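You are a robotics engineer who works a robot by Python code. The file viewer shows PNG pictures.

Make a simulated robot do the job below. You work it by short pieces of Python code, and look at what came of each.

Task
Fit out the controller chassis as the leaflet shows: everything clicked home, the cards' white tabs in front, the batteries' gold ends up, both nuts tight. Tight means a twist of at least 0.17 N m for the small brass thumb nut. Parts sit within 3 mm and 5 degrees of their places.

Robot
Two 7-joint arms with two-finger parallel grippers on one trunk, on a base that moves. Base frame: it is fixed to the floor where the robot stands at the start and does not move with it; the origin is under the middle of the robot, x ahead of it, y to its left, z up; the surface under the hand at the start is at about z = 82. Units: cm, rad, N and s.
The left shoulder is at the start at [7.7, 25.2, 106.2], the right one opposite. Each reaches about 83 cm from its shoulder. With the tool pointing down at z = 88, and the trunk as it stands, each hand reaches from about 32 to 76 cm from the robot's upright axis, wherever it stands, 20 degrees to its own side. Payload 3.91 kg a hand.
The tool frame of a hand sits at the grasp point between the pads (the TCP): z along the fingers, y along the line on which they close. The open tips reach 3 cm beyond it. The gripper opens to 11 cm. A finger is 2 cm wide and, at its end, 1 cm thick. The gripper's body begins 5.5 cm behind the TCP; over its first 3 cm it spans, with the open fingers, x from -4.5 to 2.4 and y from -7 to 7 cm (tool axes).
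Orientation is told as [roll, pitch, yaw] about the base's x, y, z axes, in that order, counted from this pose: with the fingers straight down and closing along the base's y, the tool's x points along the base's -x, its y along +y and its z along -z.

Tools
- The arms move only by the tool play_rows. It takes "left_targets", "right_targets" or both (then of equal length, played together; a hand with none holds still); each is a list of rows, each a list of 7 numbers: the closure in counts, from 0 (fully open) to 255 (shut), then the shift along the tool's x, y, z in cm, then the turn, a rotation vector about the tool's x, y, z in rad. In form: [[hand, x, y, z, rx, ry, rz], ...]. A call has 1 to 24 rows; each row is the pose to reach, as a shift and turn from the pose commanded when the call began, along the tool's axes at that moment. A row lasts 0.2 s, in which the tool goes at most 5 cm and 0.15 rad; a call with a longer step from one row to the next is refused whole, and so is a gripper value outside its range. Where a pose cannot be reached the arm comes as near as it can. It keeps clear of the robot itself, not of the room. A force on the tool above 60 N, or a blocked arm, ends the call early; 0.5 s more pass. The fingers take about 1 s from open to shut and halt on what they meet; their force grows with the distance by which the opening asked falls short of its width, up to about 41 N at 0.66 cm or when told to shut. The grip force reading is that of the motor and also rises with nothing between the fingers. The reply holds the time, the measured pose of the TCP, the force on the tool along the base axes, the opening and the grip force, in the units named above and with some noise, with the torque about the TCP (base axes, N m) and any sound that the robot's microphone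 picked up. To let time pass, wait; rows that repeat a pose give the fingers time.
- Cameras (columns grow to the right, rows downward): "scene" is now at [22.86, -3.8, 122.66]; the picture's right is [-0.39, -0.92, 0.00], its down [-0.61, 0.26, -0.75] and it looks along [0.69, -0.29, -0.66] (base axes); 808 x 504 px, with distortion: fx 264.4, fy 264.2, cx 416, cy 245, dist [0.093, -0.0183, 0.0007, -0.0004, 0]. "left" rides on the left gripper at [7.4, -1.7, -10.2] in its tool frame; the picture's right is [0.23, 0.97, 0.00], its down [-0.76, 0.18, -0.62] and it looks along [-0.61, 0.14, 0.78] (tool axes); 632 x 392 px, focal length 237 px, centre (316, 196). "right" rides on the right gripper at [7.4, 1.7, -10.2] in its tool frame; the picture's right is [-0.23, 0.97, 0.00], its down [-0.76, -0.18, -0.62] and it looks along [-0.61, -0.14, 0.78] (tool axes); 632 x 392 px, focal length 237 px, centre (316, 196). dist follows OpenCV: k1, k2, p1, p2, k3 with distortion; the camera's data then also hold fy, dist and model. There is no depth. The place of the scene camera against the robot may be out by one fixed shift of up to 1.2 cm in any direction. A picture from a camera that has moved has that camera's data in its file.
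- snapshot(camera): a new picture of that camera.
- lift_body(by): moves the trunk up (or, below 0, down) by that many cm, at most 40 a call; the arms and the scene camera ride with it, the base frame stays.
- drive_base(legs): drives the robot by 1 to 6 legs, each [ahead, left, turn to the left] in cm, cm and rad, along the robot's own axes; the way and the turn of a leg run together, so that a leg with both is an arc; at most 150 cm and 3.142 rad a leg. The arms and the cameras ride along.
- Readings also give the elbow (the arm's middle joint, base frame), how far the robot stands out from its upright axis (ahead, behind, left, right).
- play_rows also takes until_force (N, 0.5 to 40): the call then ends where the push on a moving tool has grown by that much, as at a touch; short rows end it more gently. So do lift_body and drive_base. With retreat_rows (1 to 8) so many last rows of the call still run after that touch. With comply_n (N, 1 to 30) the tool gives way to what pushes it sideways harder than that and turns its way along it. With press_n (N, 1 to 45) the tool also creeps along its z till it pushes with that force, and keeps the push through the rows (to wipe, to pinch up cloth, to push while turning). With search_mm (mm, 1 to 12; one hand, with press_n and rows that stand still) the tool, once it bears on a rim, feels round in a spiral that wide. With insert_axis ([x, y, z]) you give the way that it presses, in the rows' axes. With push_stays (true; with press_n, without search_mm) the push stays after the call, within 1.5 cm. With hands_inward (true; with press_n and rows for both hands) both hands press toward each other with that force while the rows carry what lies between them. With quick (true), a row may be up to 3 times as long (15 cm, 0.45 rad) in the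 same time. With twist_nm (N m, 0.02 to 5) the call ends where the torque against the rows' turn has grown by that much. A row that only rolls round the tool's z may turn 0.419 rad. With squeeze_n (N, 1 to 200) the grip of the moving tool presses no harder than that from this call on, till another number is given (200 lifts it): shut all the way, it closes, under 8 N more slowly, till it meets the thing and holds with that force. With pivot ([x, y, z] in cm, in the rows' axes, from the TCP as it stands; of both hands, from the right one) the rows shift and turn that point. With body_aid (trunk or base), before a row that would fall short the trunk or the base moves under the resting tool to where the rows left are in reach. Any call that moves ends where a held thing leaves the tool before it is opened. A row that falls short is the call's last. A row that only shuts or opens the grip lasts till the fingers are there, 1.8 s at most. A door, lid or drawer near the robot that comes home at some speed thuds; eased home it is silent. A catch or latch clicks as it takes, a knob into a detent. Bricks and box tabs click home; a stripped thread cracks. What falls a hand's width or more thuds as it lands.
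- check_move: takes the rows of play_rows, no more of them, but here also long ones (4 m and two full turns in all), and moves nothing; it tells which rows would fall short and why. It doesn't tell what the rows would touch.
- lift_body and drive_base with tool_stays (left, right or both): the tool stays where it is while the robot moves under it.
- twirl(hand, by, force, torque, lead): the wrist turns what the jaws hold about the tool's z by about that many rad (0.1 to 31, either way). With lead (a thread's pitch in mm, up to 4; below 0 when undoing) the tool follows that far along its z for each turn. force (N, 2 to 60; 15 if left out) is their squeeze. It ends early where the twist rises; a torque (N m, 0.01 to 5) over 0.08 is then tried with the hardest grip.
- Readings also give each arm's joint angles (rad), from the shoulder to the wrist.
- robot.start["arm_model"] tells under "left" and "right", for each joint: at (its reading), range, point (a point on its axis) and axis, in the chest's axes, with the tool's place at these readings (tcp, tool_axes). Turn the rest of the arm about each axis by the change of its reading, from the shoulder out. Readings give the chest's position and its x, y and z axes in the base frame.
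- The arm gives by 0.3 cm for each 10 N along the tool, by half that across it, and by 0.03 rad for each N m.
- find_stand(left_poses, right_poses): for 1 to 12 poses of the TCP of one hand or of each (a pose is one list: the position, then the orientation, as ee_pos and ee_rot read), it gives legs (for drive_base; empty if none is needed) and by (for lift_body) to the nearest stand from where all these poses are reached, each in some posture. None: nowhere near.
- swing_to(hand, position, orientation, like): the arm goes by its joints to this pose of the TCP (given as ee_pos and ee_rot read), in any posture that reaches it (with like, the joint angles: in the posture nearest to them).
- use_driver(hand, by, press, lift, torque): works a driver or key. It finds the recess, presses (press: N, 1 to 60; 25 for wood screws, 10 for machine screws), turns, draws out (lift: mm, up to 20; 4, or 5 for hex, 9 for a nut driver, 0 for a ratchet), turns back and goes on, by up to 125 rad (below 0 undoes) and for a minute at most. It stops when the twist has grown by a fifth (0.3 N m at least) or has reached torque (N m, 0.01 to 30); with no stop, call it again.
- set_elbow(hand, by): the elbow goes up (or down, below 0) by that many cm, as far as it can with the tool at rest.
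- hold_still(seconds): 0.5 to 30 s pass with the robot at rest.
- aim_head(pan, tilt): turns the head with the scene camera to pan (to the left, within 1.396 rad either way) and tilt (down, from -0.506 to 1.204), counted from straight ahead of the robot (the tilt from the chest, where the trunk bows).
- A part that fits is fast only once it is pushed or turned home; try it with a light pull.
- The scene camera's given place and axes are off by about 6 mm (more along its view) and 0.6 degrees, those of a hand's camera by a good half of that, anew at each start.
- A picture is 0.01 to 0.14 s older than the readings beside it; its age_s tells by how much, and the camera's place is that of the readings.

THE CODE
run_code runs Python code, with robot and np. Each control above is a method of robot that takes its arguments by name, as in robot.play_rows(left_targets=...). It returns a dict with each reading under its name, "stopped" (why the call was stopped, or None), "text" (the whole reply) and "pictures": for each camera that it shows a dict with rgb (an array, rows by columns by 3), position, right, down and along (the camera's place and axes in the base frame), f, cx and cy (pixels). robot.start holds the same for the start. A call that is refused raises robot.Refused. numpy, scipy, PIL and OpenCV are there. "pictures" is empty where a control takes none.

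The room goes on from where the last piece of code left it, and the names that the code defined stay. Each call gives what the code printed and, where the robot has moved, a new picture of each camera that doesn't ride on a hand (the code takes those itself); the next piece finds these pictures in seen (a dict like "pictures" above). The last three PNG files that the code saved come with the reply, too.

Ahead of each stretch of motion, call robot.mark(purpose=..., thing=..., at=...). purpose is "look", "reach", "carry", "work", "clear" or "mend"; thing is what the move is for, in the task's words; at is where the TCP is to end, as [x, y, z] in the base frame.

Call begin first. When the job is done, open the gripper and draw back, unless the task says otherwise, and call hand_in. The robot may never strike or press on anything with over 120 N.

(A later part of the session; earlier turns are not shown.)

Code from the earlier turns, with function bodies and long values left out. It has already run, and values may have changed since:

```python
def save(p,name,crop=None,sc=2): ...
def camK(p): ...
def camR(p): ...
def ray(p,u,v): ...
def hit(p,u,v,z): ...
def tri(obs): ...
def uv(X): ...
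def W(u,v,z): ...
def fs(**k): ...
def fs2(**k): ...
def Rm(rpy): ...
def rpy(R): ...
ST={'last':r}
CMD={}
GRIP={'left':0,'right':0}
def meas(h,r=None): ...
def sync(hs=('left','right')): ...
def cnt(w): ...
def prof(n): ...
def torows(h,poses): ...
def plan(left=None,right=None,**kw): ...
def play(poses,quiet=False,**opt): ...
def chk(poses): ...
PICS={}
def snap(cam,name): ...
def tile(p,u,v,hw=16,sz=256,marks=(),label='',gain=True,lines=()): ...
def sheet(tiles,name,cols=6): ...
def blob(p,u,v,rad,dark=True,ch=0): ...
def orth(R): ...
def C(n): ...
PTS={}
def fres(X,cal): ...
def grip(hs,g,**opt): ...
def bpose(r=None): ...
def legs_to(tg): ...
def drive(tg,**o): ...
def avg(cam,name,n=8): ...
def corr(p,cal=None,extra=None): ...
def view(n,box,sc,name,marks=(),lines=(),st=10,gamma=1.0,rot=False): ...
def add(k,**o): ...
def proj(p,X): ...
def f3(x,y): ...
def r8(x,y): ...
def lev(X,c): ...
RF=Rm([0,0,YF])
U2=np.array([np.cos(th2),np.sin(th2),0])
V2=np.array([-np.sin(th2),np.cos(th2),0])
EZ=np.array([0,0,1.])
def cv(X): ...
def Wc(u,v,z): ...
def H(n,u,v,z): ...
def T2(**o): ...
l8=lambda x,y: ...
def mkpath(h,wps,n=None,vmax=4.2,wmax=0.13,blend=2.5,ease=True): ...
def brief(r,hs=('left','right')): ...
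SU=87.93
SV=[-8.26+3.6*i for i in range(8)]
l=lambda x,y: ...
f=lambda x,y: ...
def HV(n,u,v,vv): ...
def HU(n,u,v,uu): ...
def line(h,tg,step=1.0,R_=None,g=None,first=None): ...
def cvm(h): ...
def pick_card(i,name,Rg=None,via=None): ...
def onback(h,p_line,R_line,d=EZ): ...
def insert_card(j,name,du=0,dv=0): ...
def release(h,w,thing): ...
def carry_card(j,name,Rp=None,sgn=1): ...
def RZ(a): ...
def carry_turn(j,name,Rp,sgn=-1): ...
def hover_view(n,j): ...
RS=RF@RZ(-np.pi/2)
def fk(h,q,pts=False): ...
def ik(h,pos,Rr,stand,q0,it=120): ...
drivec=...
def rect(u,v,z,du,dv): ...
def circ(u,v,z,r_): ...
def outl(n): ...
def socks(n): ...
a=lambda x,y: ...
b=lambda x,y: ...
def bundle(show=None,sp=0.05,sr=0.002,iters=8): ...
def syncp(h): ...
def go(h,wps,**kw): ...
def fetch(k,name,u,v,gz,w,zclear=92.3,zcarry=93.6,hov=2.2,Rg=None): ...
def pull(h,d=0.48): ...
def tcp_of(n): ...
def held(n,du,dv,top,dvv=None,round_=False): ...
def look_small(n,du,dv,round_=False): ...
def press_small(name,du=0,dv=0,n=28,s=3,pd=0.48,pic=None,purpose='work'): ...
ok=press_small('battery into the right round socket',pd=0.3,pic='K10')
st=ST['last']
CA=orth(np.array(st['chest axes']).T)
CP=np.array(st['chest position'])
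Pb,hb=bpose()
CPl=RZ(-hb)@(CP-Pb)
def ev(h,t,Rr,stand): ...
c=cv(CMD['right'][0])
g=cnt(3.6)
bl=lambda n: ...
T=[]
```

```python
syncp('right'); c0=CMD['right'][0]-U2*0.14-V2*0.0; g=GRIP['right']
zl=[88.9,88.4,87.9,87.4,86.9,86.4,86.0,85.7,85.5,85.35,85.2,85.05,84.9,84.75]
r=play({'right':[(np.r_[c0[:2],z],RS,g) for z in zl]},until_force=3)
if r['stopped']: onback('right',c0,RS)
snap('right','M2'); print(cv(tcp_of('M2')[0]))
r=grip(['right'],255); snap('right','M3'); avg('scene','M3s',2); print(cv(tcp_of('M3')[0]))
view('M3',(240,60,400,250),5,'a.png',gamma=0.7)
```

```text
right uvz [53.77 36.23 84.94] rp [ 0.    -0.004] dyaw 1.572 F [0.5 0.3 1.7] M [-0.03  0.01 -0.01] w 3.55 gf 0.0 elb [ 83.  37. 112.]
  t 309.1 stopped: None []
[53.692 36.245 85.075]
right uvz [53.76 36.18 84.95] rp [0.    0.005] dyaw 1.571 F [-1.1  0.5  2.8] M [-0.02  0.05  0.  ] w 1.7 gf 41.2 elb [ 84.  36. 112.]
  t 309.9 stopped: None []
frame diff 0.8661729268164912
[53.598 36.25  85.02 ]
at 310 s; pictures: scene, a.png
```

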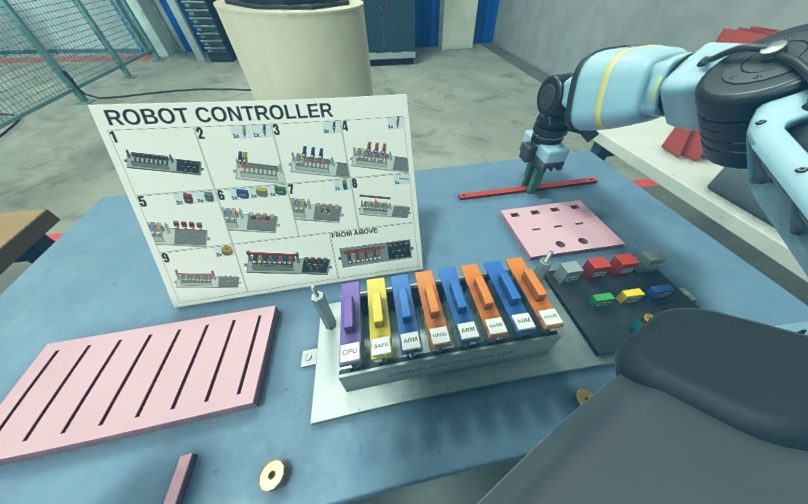

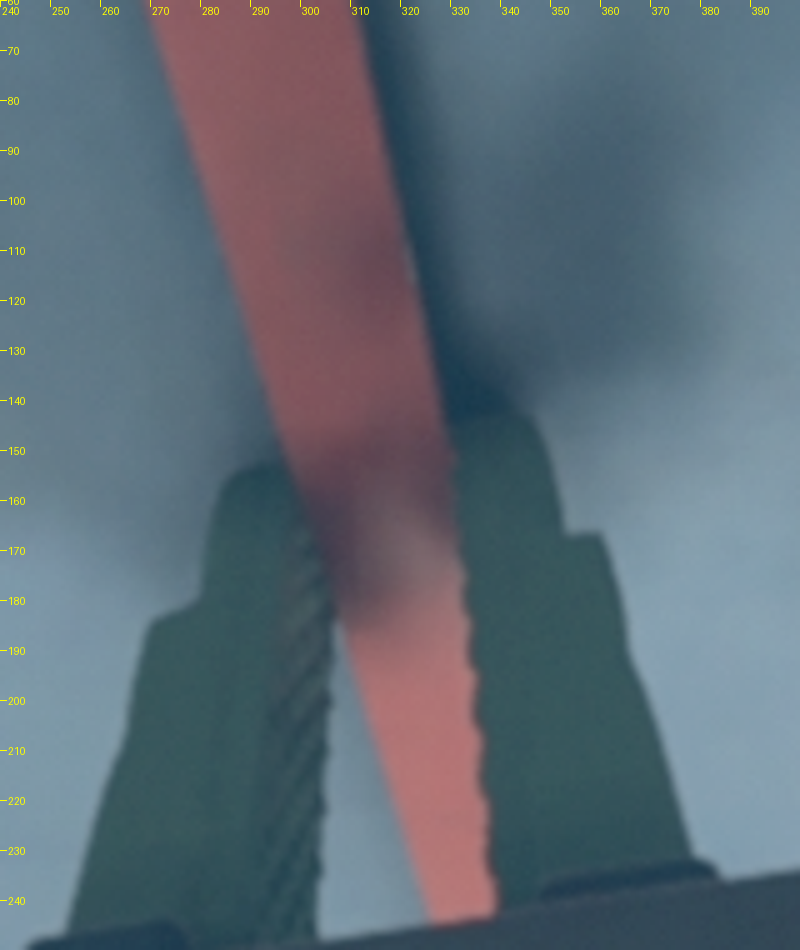

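```python
CMD['right']=(np.r_[CMD['right'][0][:2],CMD['right'][0][2]],RS); c=cv(CMD['right'][0]); print(c)
sync(['left'])
nL=cv(hit(C('L6'),*blob(PICS['L6'],320,166.5,8),83.45)); nR=cv(hit(C('R6'),*blob(PICS['R6'],319,170.5,8),83.45)); print(nL,nR,H('M3s',*blob(PICS['M3s'],272.5,475.5,4),83.45))
pl=plan(right=[(Wc(c[0],c[1],87),RS,255,1.5),(Wc(57,36,95),RS,255,3.2),(Wc(68,35.5,99),RS,255,3.6),(Wc(82,31,99),RS,255,3.6),(Wc(83.62,4.5,99),RS,255,3.6),(Wc(83.62,4.5,96.7),RS,255,1.5)],
        left=[(Wc(nL[0],nL[1]-2,96),RF,cnt(4)),(Wc(nL[0],nL[1],89.5),RF,cnt(4))],blend=2.5)
rr=chk(pl)
if 'every row' in rr['text']:
    robot.mark(purpose='carry',thing='red retaining bar',at=list(Wc(83.62,4.5,94.2)))
    r=play(pl); snap('left','N0'); avg('left','N0',2); avg('scene','M4s',4); snap('right','M4'); avg('right','M4',2)
    save(PICS['N0'],'a.png',sc=1.5); save(PICS['M4'],'b.png',sc=1.5); view('M4s',(280,220,600,340),5.5,'c.png',marks=proj(C('M4s'),[PTS['studL'],PTS['studR']]))
```

```text
[53.673 36.064 84.75 ]
[100.423 -17.799  83.45 ] [100.064  20.365  83.45 ] [100.454 -17.744  83.45 ]
22 rows; every row is in reach
left uvz [100.26 -17.72  89.45] rp [-0.001  0.004] dyaw 0.002 F [1.  0.2 0.6] M [0.01 0.01 0.01] w 3.98 gf 0.1 elb [107. -47. 116.]
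right uvz [83.45  4.74 96.97] rp [ 0.004 -0.001] dyaw 1.569 F [-0.5  0.5 -0.4] M [ 0.01 -0.04  0.02] w 1.7 gf 40.7 elb [ 87.  34. 124.]
  t 314.7 stopped: None []
frame diff 2.984742314647378
frame diff 0.8675726203572738
frame diff 7.8735334323602855
at 315 s; pictures: scene, a.png, b.png, c.png
```

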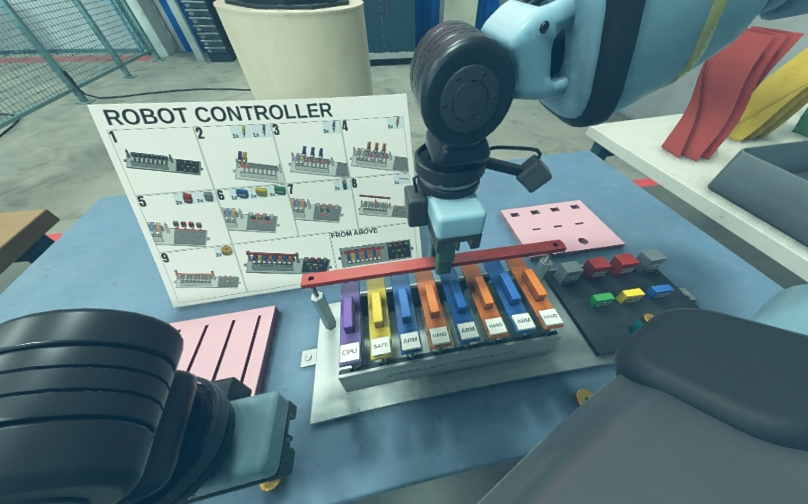

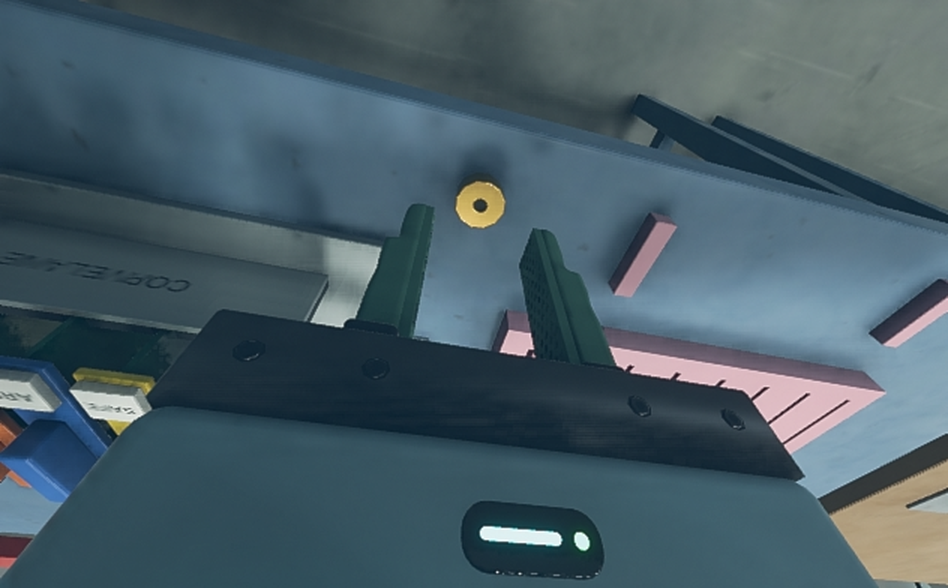

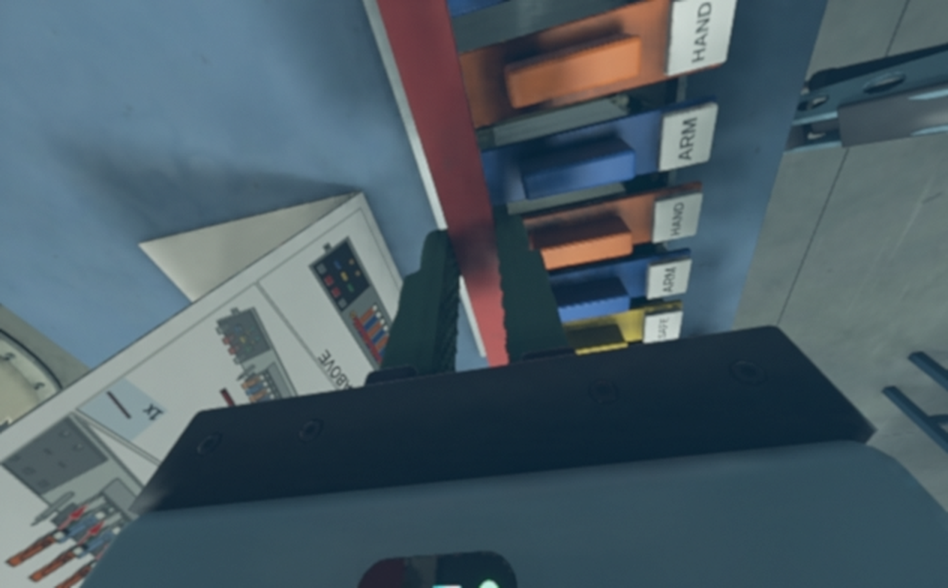

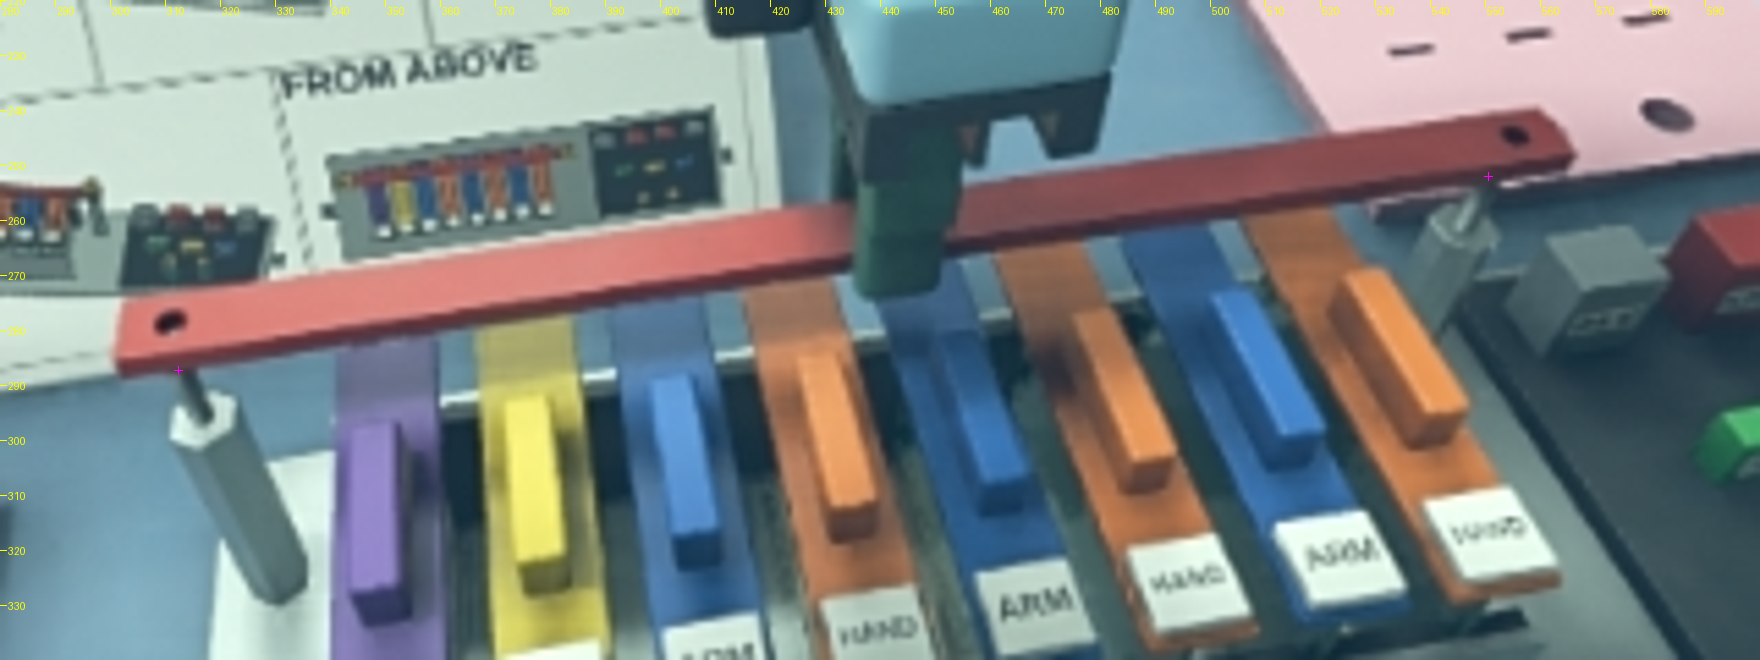

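```python
q=blob(PICS['N0'],320,137,7); nL=H('N0',*q,83.45); tc=cv(tcp_of('N0')[0]); print(q,nL,tc,cvm('left'))
d=np.array([nL[0]-tc[0],nL[1]-tc[1],85.4-tc[2]]); c=cv(CMD['left'][0])
robot.mark(purpose='reach',thing='left brass thumb nut',at=list(Wc(nL[0],nL[1],85.4)))
go('left',[(Wc(*(c+d)),RF,cnt(4),1.6)])
snap('left','N1'); grip(['left'],255,squeeze_n=25); snap('left','N2'); print(cv(tcp_of('N1')[0]),cv(tcp_of('N2')[0]))
robot.mark(purpose='carry',thing='left brass thumb nut',at=list(Wc(87,-20,100)))
c=cv(CMD['left'][0])
go('left',[(Wc(c[0],c[1],89),RF,255,2),(Wc(97,-20,97),RF,255),(Wc(86.5,-20,100),RF,255)])
snap('left','N3'); avg('left','N3',3); avg('scene','N3s',4); snap('right','N3r')
save(PICS['N3'],'a.png'); sheet([tile(PICS[n],320,165,hw=40,sz=480) for n in('N1','N2','N3')],'b.png',3)
```

```text
(np.float64(320.27331331519184), np.float64(137.1147696349817)) [100.346 -17.811  83.45 ] [100.232 -17.732  89.437] [100.256 -17.718  89.45 ]
left uvz [100.49 -17.83  85.38] rp [-0.001  0.004] dyaw 0.002 F [-0.3 -1.2 -0.2] M [ 0.   -0.03 -0.02] w 3.98 gf 0.0 elb [106. -47. 114.]
  t 315.7 stopped: None []
left uvz [100.49 -17.83  85.39] rp [ 0.001 -0.002] dyaw 0.004 F [ 0.1 -0.4 -0.3] M [ 0.    0.   -0.02] w 2.4 gf 22.2 elb [106. -47. 113.]
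  t 316.7 stopped: None []
[100.4   -17.757  85.406] [100.263 -17.858  85.359]
left uvz [ 86.37 -20.    99.86] rp [ 0.001 -0.001] dyaw 0.002 F [-0.9  0.2  0.1] M [0.01 0.   0.  ] w 2.4 gf 22.8 elb [106. -44. 119.]
  t 318.7 stopped: None []
frame diff 6.036809502281925
frame diff 0.8671158782544921
at 319 s; pictures: scene, a.png, b.png
```

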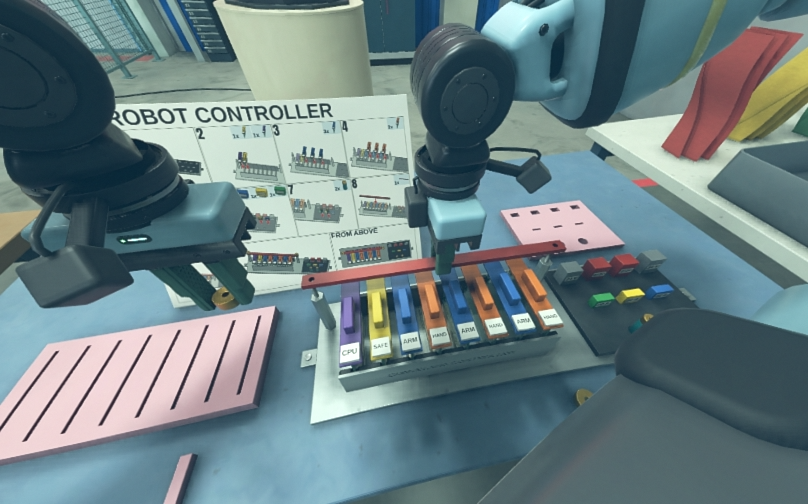

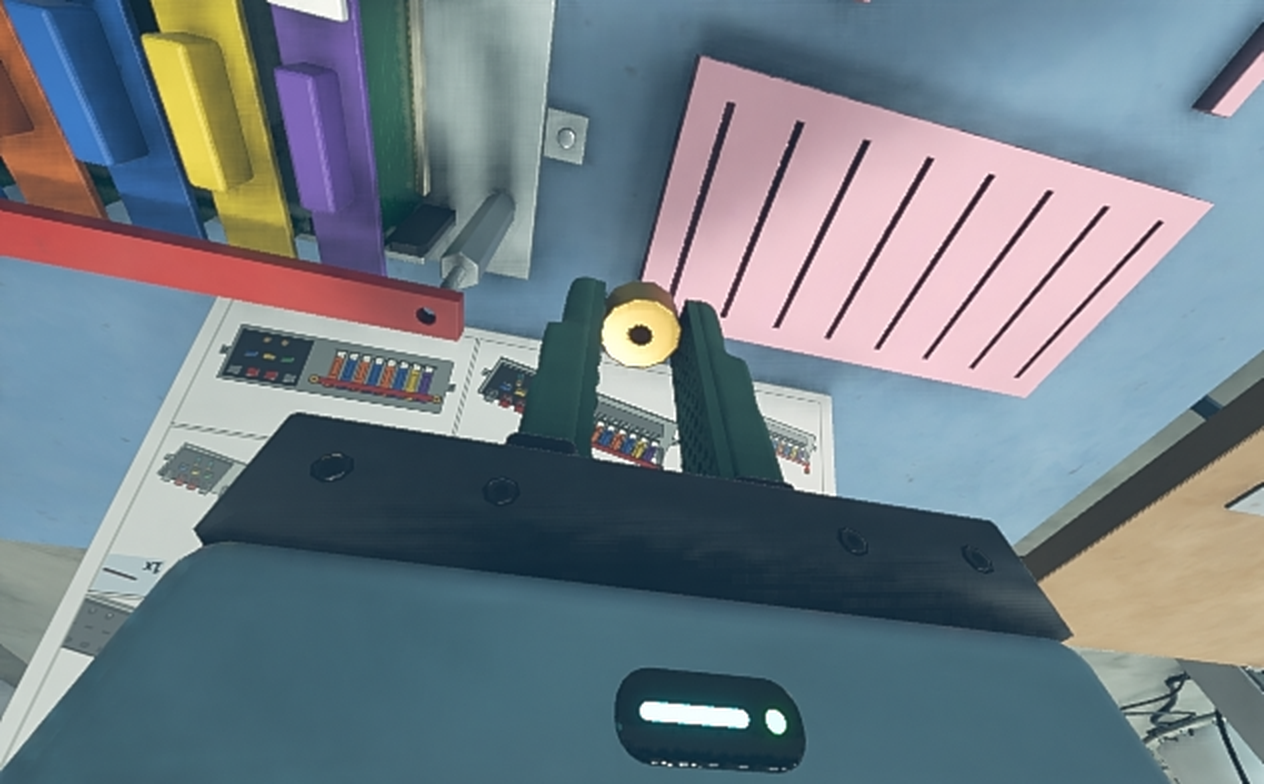

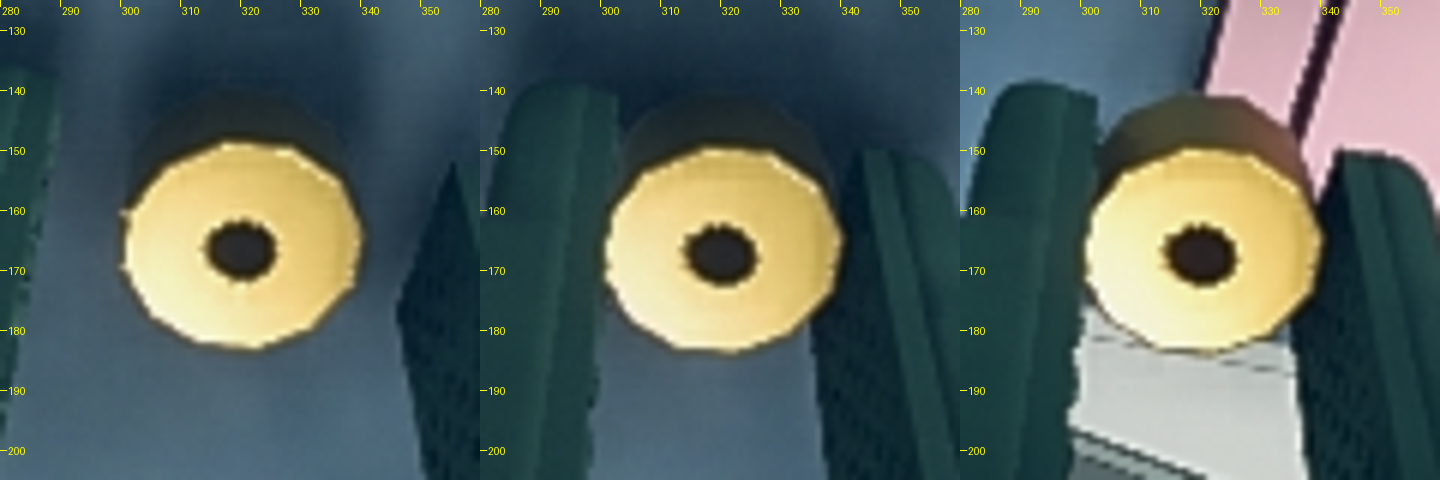

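```python
hexL=PTS['studL']-EZ*2.1; hexR=PTS['studR']-EZ*2.1
hl=blob(PICS['N3'],213,158,7); hs=blob(PICS['N3s'],311,278.3,4); hr=blob(PICS['N3s'],555.3,244.5,3.6)
print(hl,hs,hr,T2(N3=hl,N3s=hs),cv(tcp_of('N3r')[0]),rpy(tcp_of('N3r')[1]))
T=[tile(PICS['N3'],222,146,hw=24,sz=600,marks=[hl]+list(proj(C('N3'),[PTS['studL'],hexL]))),
tile(PICS['N3s'],314,289,hw=16,sz=600,marks=[hs]+list(proj(C('N3s'),[PTS['studL'],hexL]))),
tile(PICS['N3s'],549,254,hw=16,sz=600,marks=[hr]+list(proj(C('N3s'),[PTS['studR'],hexR]))),
tile(PICS['H7'],438,91,hw=20,sz=600,marks=list(proj(C('H7'),[PTS['studR'],hexR]))),
tile(PICS['M1s'],314,289,hw=16,sz=600,marks=list(proj(C('M1s'),[PTS['studL'],hexL]))),
tile(PICS['M1s'],549,254,hw=16,sz=600,marks=list(proj(C('M1s'),[PTS['studR'],hexR])))]
sheet(T,'a.png',3)
```

```text
(np.float64(212.90590835077927), np.float64(158.4550767620377)) (np.float64(311.4090407938258), np.float64(279.2596471885337)) (np.float64(555.2850877192982), np.float64(245.26096491228063)) (array([ 83.22, -12.52,  94.6 ]), [[0.2, -0.6], [0.0, -0.3]]) [83.484  4.783 97.041] [ 0.002  0.001 -1.944]
at 319 s; pictures: a.png
```

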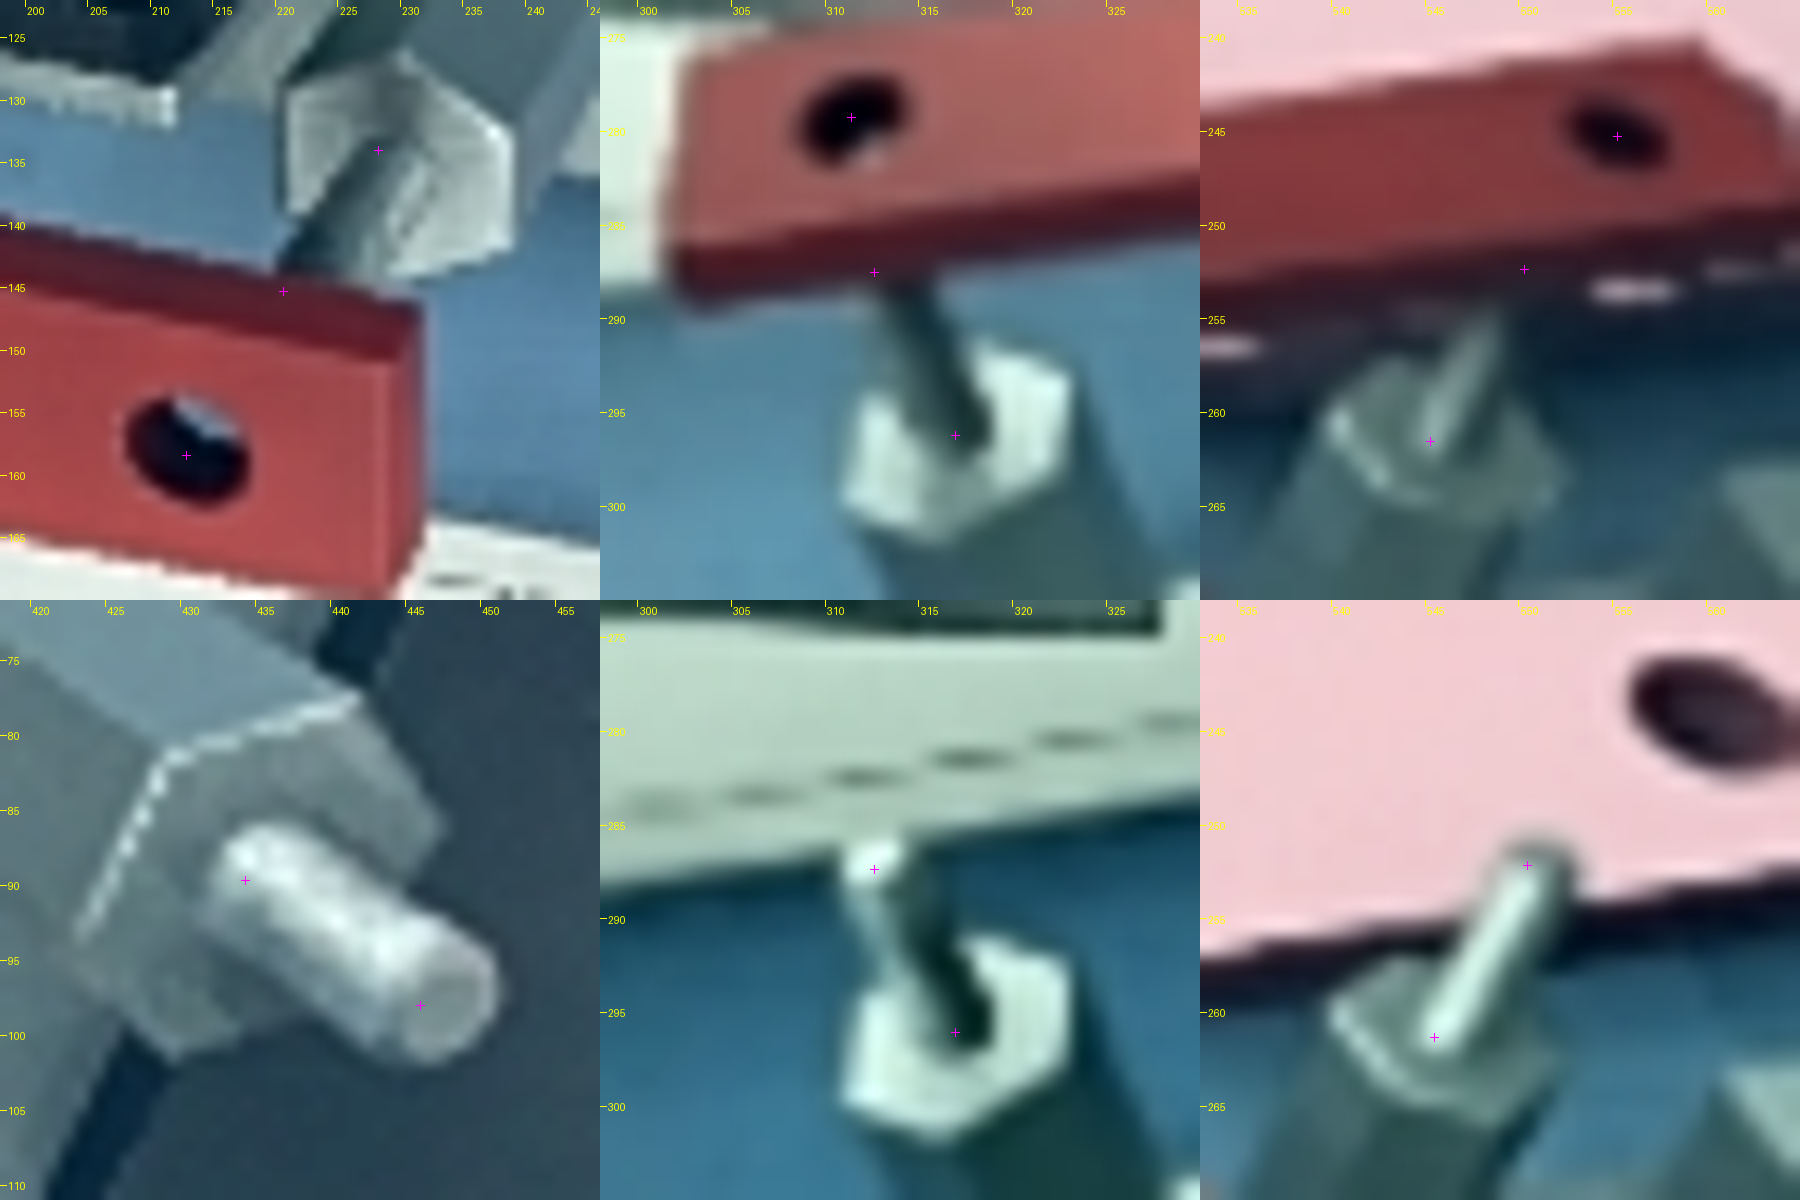

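```python
A,_=T2(N3=(230,135.5),N3s=(317,296.3)); B,_=T2(N3=(213,158),N3s=(311.5,279.4)); print('hexL',A,'holeL',B,'off',B-A)
print('by left cam only',H('N3',230,135.5,91.2),H('N3',213,158,94.68))
for z in(94.6,94.72,94.84): print(z,'holeR',H('N3s',555.3,245.3,z).round(2),'holeL',H('N3s',311.5,279.4,z).round(2))
print('studR',H('N3s',550.7,252.7,93.3),H('N3s',546.2,261.2,91.2),'studL',H('N3s',312.7,287,93.3))
avg('right','N3r',3); a=np.asarray(PICS['N3r']['rgb']).astype(float)
for y in(5,50,100,140,215,235):
    row=a[y]; red=(row[:,0]-row[:,1])/(row.sum(1)+30); x=np.arange(230,345); print(y,end=' ')
    th_=0.09; m=red[x]>th_; xs=x[m]; i0=xs[0]; 
    e=i0-1+(th_-red[i0-1])/(red[i0]-red[i0-1])+0.5; print(round(e,1),H('N3r',e,y+.5,94.72).round(2))
view('N3r',(230,0,480,250),4.5,'a.png',gamma=0.7,lines=[proj(C('N3r'),rect(SU,v,92.8,4.3,1.0)) for v in SV]+[proj(C('N3r'),[Wc(81.96,-10,88.17),Wc(81.96,19,88.17)])])
```

```text
hexL [ 83.44 -12.76  90.93] holeL [ 83.24 -12.51  94.58] off [-0.2   0.25  3.65]
by left cam only [ 83.549 -12.824  91.2  ] [ 83.263 -12.536  94.68 ]
94.6 holeR [83.44 21.79 94.6 ] holeL [ 83.3 -12.5  94.6]
94.72 holeR [83.54 21.69 94.72] holeL [ 83.4  -12.46  94.72]
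94.84 holeR [83.64 21.59 94.84] holeL [ 83.5  -12.42  94.84]
studR [83.658 21.48  93.3  ] [83.548 21.622 91.2  ] studL [ 83.565 -12.684  93.3  ]
frame diff 3.5755443791440626
5 253.0 [82.59 12.77 94.72]
50 267.2 [82.6  11.18 94.72]
100 283.2 [82.63  8.97 94.72]
140 296.2 [82.67  6.76 94.72]
215 236.6 [77.01  2.24 94.72]
235 248.2 [76.97  0.12 94.72]
at 319 s; pictures: a.png
```

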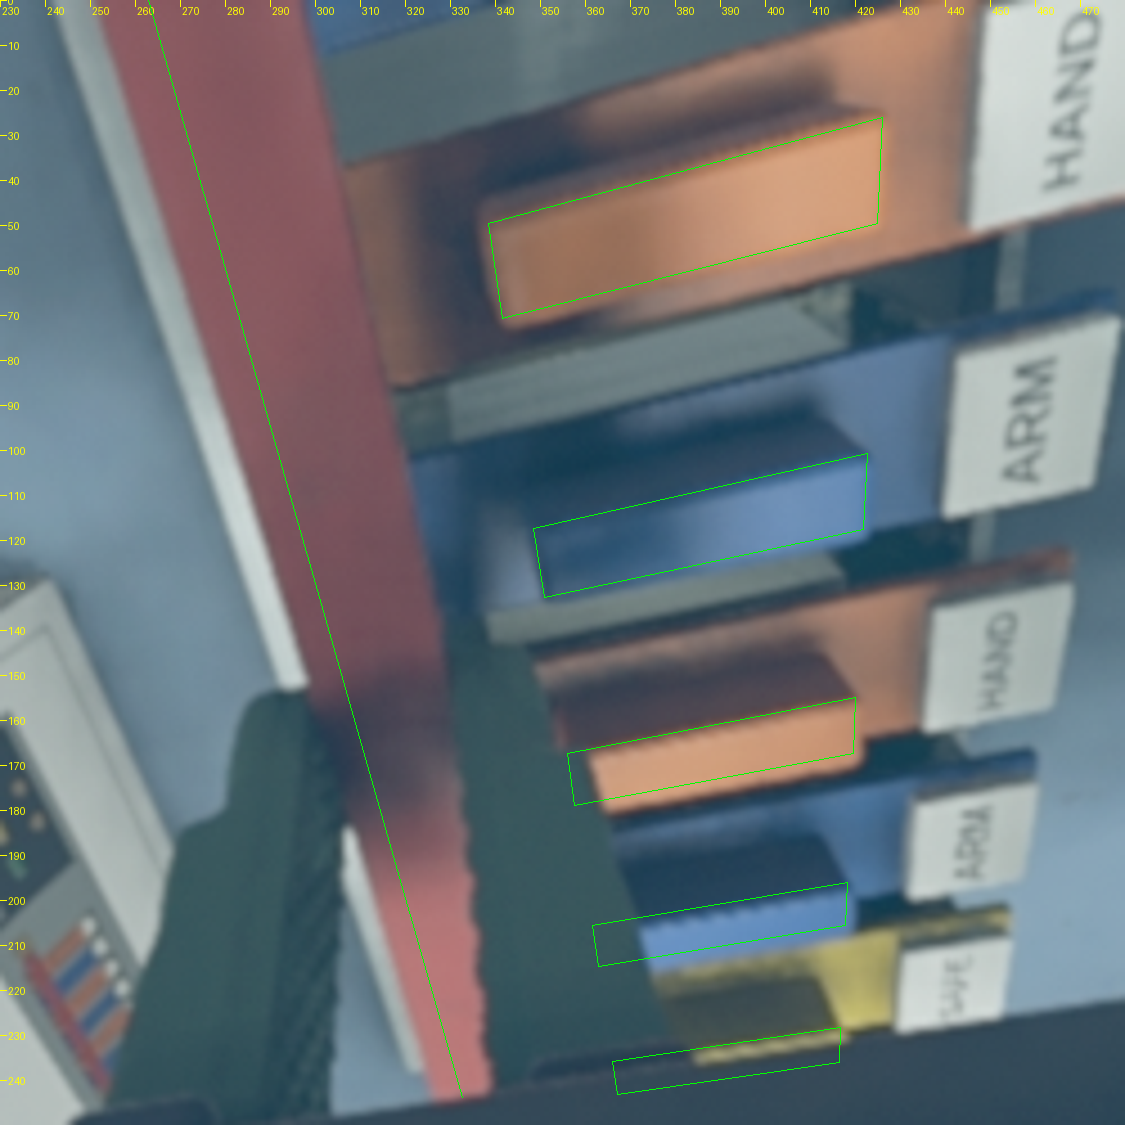

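```python
def nudge(h,du,dv,dz,dyaw=0,**o):
    c0,Rr=CMD[h]; return play({h:[(c0+U2*du+V2*dv+EZ*dz,RZ(dyaw)@Rr,GRIP[h])]},**o)
robot.mark(purpose='carry',thing='red retaining bar',at=list(Wc(83.66,4.5,94.2)))
nudge('right',0.2,-0.27,-0.55,0.003)
def barlook(n,l0,s0,r0):
    snap('left',n); avg('left',n,3); avg('scene',n+'s',4); snap('right',n+'r')
    hl=blob(PICS[n],*l0,7); hs=blob(PICS[n+'s'],*s0,4); hr=blob(PICS[n+'s'],*r0,3.6); tc=cv(tcp_of(n+'r')[0]); zt=tc[2]-2.36
    print('tcp',tc.round(2),np.round([hl,hs,hr],1).tolist(),'holeL',T2(**{n:hl,n+'s':hs}),'left only',H(n,*hl,zt).round(2),'R',H(n+'s',*hr,zt).round(2),'L',H(n+'s',*hs,zt).round(2))
    sheet([tile(PICS[n],222,146,hw=24,sz=600,marks=[hl]+list(proj(C(n),[hexL]))),tile(PICS[n+'s'],314,289,hw=16,sz=600,marks=[hs]+list(proj(C(n+'s'),[hexL]))),tile(PICS[n+'s'],549,254,hw=16,sz=600,marks=[hr]+list(proj(C(n+'s'),[hexR])))],'a.png',3)
barlook('N4',(219,151),(311.5,283),(552,249))
```

```text
right uvz [83.57  4.52 96.44] rp [0.004 0.   ] dyaw 1.571 F [-0.   0.9 -1.6] M [ 0.01 -0.02  0.01] w 1.7 gf 41.1 elb [ 87.  34. 124.]
  t 319.3 stopped: None []
frame diff 1.1699146430724188
frame diff 0.8678476478600241
tcp [83.73  4.43 96.42] [[218.6, 152.7], [310.7, 283.1], [553.0, 249.0]] holeL (array([ 83.45, -12.75,  94.04]), [[-0.0, 0.1], [-0.0, 0.0]]) left only [ 83.47 -12.76  94.06] R [83.62 21.55 94.06] L [ 83.46 -12.75  94.06]
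at 319 s; pictures: scene, a.png
```

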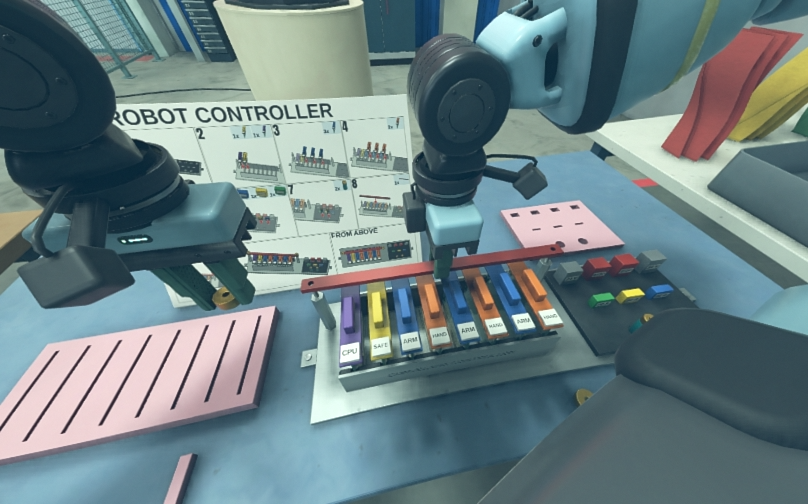

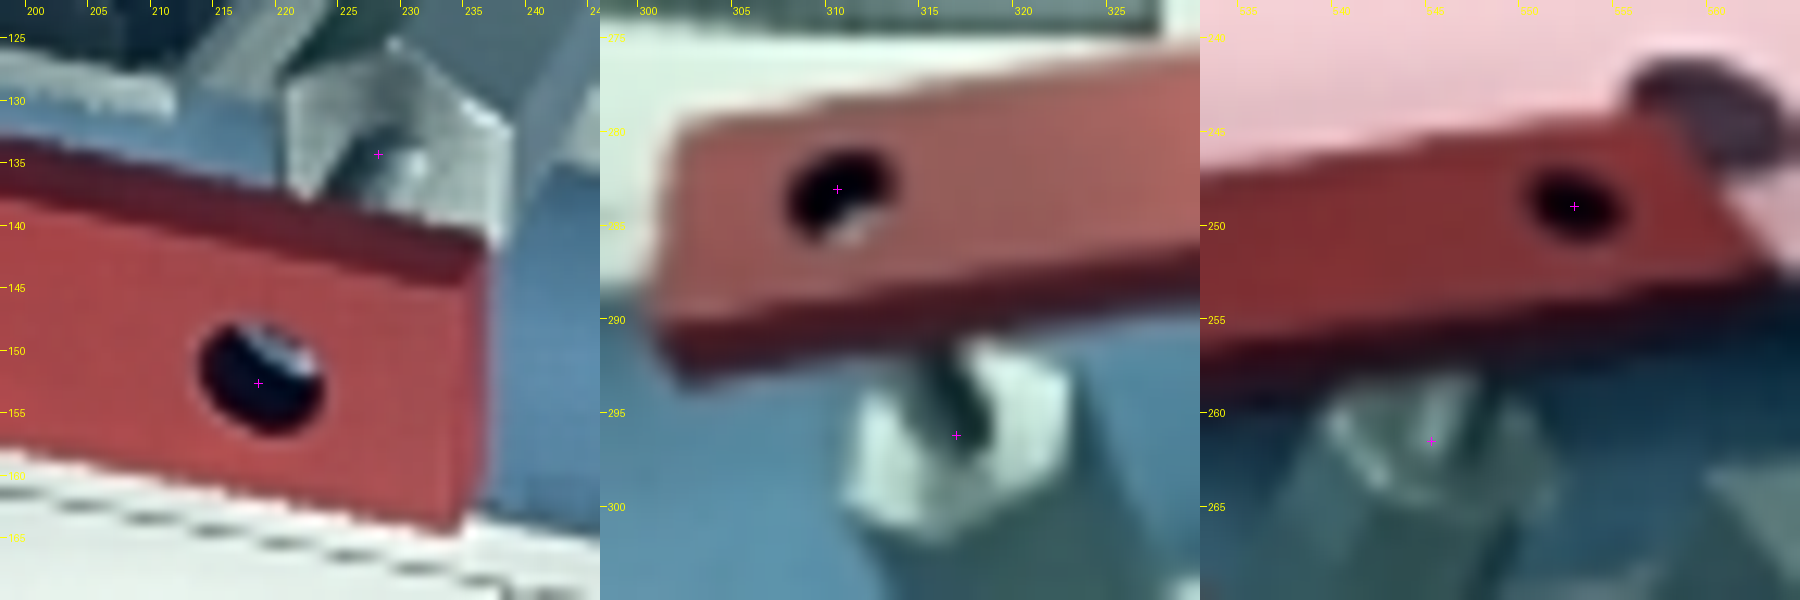

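```python
robot.mark(purpose='work',thing='red retaining bar onto the studs',at=list(Wc(83.66,4.5,93.9)))
c0,Rr=CMD['right']
zl=[0.2,0.4,0.6,0.8,1.05,1.35,1.65,1.95,2.2,2.4,2.6,2.8,3.0]
r=play({'right':[(c0-EZ*z,Rr,255) for z in zl]},until_force=3)
if r['stopped']: onback('right',c0,Rr)
snap('left','N5'); avg('scene','N5s',3); snap('right','N5r'); print(cv(tcp_of('N5r')[0]))
sheet([tile(PICS['N5'],222,140,hw=24,sz=600),tile(PICS['N5s'],314,292,hw=16,sz=600),tile(PICS['N5s'],549,257,hw=16,sz=600)],'a.png',3)
```

```text
right uvz [83.73  4.42 94.38] rp [0.004 0.005] dyaw 1.572 F [-0.5  0.2  0. ] M [0.09 0.   0.03] w 1.7 gf 41.4 elb [ 86.  33. 124.]
  t 321.9 stopped: stopped in row 11 (right hand): the force on the tool changed by as much as was asked; the commanded pose now lies on the row's line, as far along as the tool got ["stopped in row 11 (right hand): the force on the tool changed by as much as was asked; the commanded pose now lies on the row's line, as far along as the tool got"]
frame diff 0.8673892686887736
[83.813  4.492 94.311]
at 322 s; pictures: scene, a.png
```

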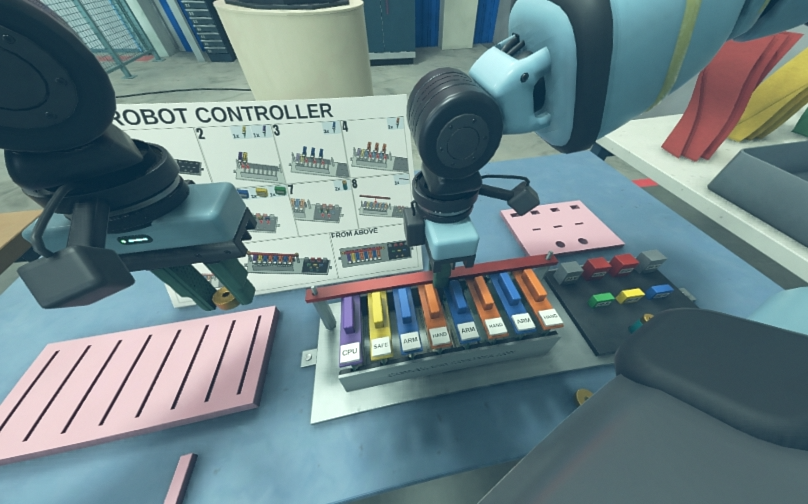

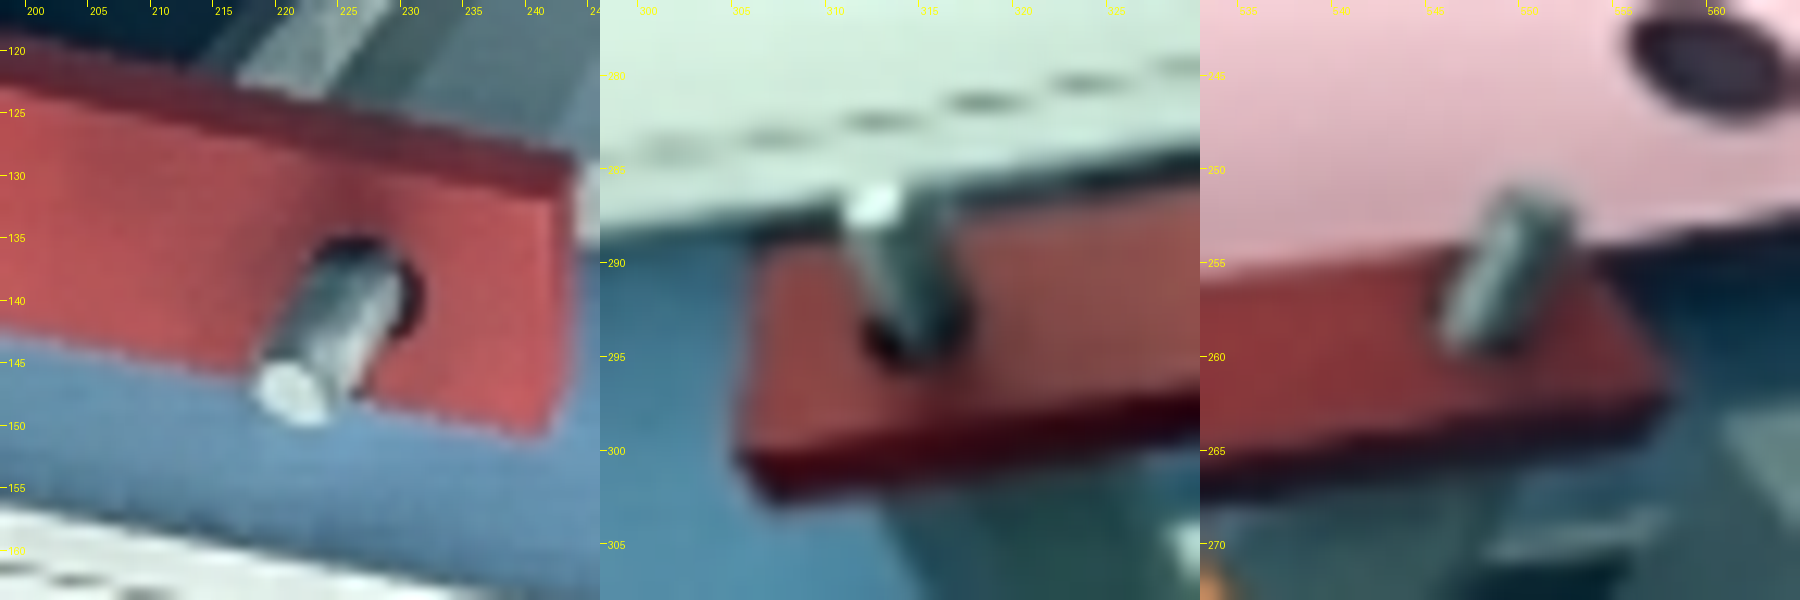

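```python
def in_tool(n,u,v,zt):
    P,Rr=tcp_of(n); p=C(n); o=Rr.T@(p['position']-P); d=Rr.T@ray(p,u,v); return o+d*(zt-o[2])/d[2]
qn=blob(PICS['N3'],320.2,167.7,9); NT=in_tool('N3',*qn,1.93); print('nut in tool',qn,NT)
print('stud top',T2(N5=(221.6,147.4),N5s=(312.6,287.0)),H('N5',221.6,147.4,93.3))
release('right',2.7,'red retaining bar')
c=cv(CMD['right'][0])
SL=np.array([83.54,-12.76,93.3])
tl=Wc(*SL)-RF@np.array([NT[0],NT[1],0])+EZ*(3.13+0.55)
pl=plan(right=[(Wc(c[0],c[1],98.5),RS,cnt(2.7),2),(Wc(82,18,100.5),RF@RZ(-0.9),cnt(4)),(Wc(82,27,100),RF@RZ(-0.2),cnt(4))],blend=1.5)
rr=chk(pl)
if 'every row' in rr['text']:
    r=play(pl); avg('scene','N6s',3); snap('left','N6'); snap('right','N6r')
    robot.mark(purpose='carry',thing='left brass thumb nut',at=list(tl))
    go('left',[(tl+EZ*2,RF,255,3),(tl,RF,255,1.2)],blend=1.5)
    snap('left','N7'); avg('left','N7',3); avg('scene','N7s',3); print('want',cv(tl),'cam',cv(tcp_of('N7')[0]))
    sheet([tile(PICS['N6'],222,140,hw=24,sz=600),tile(PICS['N6s'],314,292,hw=16,sz=600),tile(PICS['N6s'],549,257,hw=16,sz=600),tile(PICS['N7'],320,155,hw=45,sz=600,marks=proj(C('N7'),[Wc(*SL),Wc(*SL)-EZ*1.6])),tile(PICS['N7s'],312,283,hw=25,sz=600)],'a.png',3)
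```

```text
nut in tool (np.float64(320.2300732398964), np.float64(167.65149845971808)) [-0.033  0.032  1.93 ]
stud top (array([ 83.51, -12.73,  93.23]), [[0.0, -0.1], [0.0, -0.1]]) [ 83.544 -12.749  93.3  ]
15 rows; every row is in reach
right uvz [81.86 27.24 99.83] rp [0.002 0.002] dyaw 0.204 F [ 1.3 -0.  -0.1] M [ 0.03 -0.01 -0.02] w 4.03 gf 0.0 elb [ 98.  51. 108.]
  t 325.9 stopped: None []
frame diff 0.8672075540887422
left uvz [ 83.53 -12.59  96.91] rp [ 0.001 -0.002] dyaw 0.004 F [ 0.8  0.4 -0.5] M [ 0.05  0.01 -0.02] w 2.4 gf 22.8 elb [102. -38. 117.]
  t 327.5 stopped: None []
frame diff 5.171217062774477
frame diff 0.8677379642726177
want [ 83.573 -12.728  96.98 ] cam [ 83.443 -12.713  96.862]
at 327 s; pictures: scene, a.png
```

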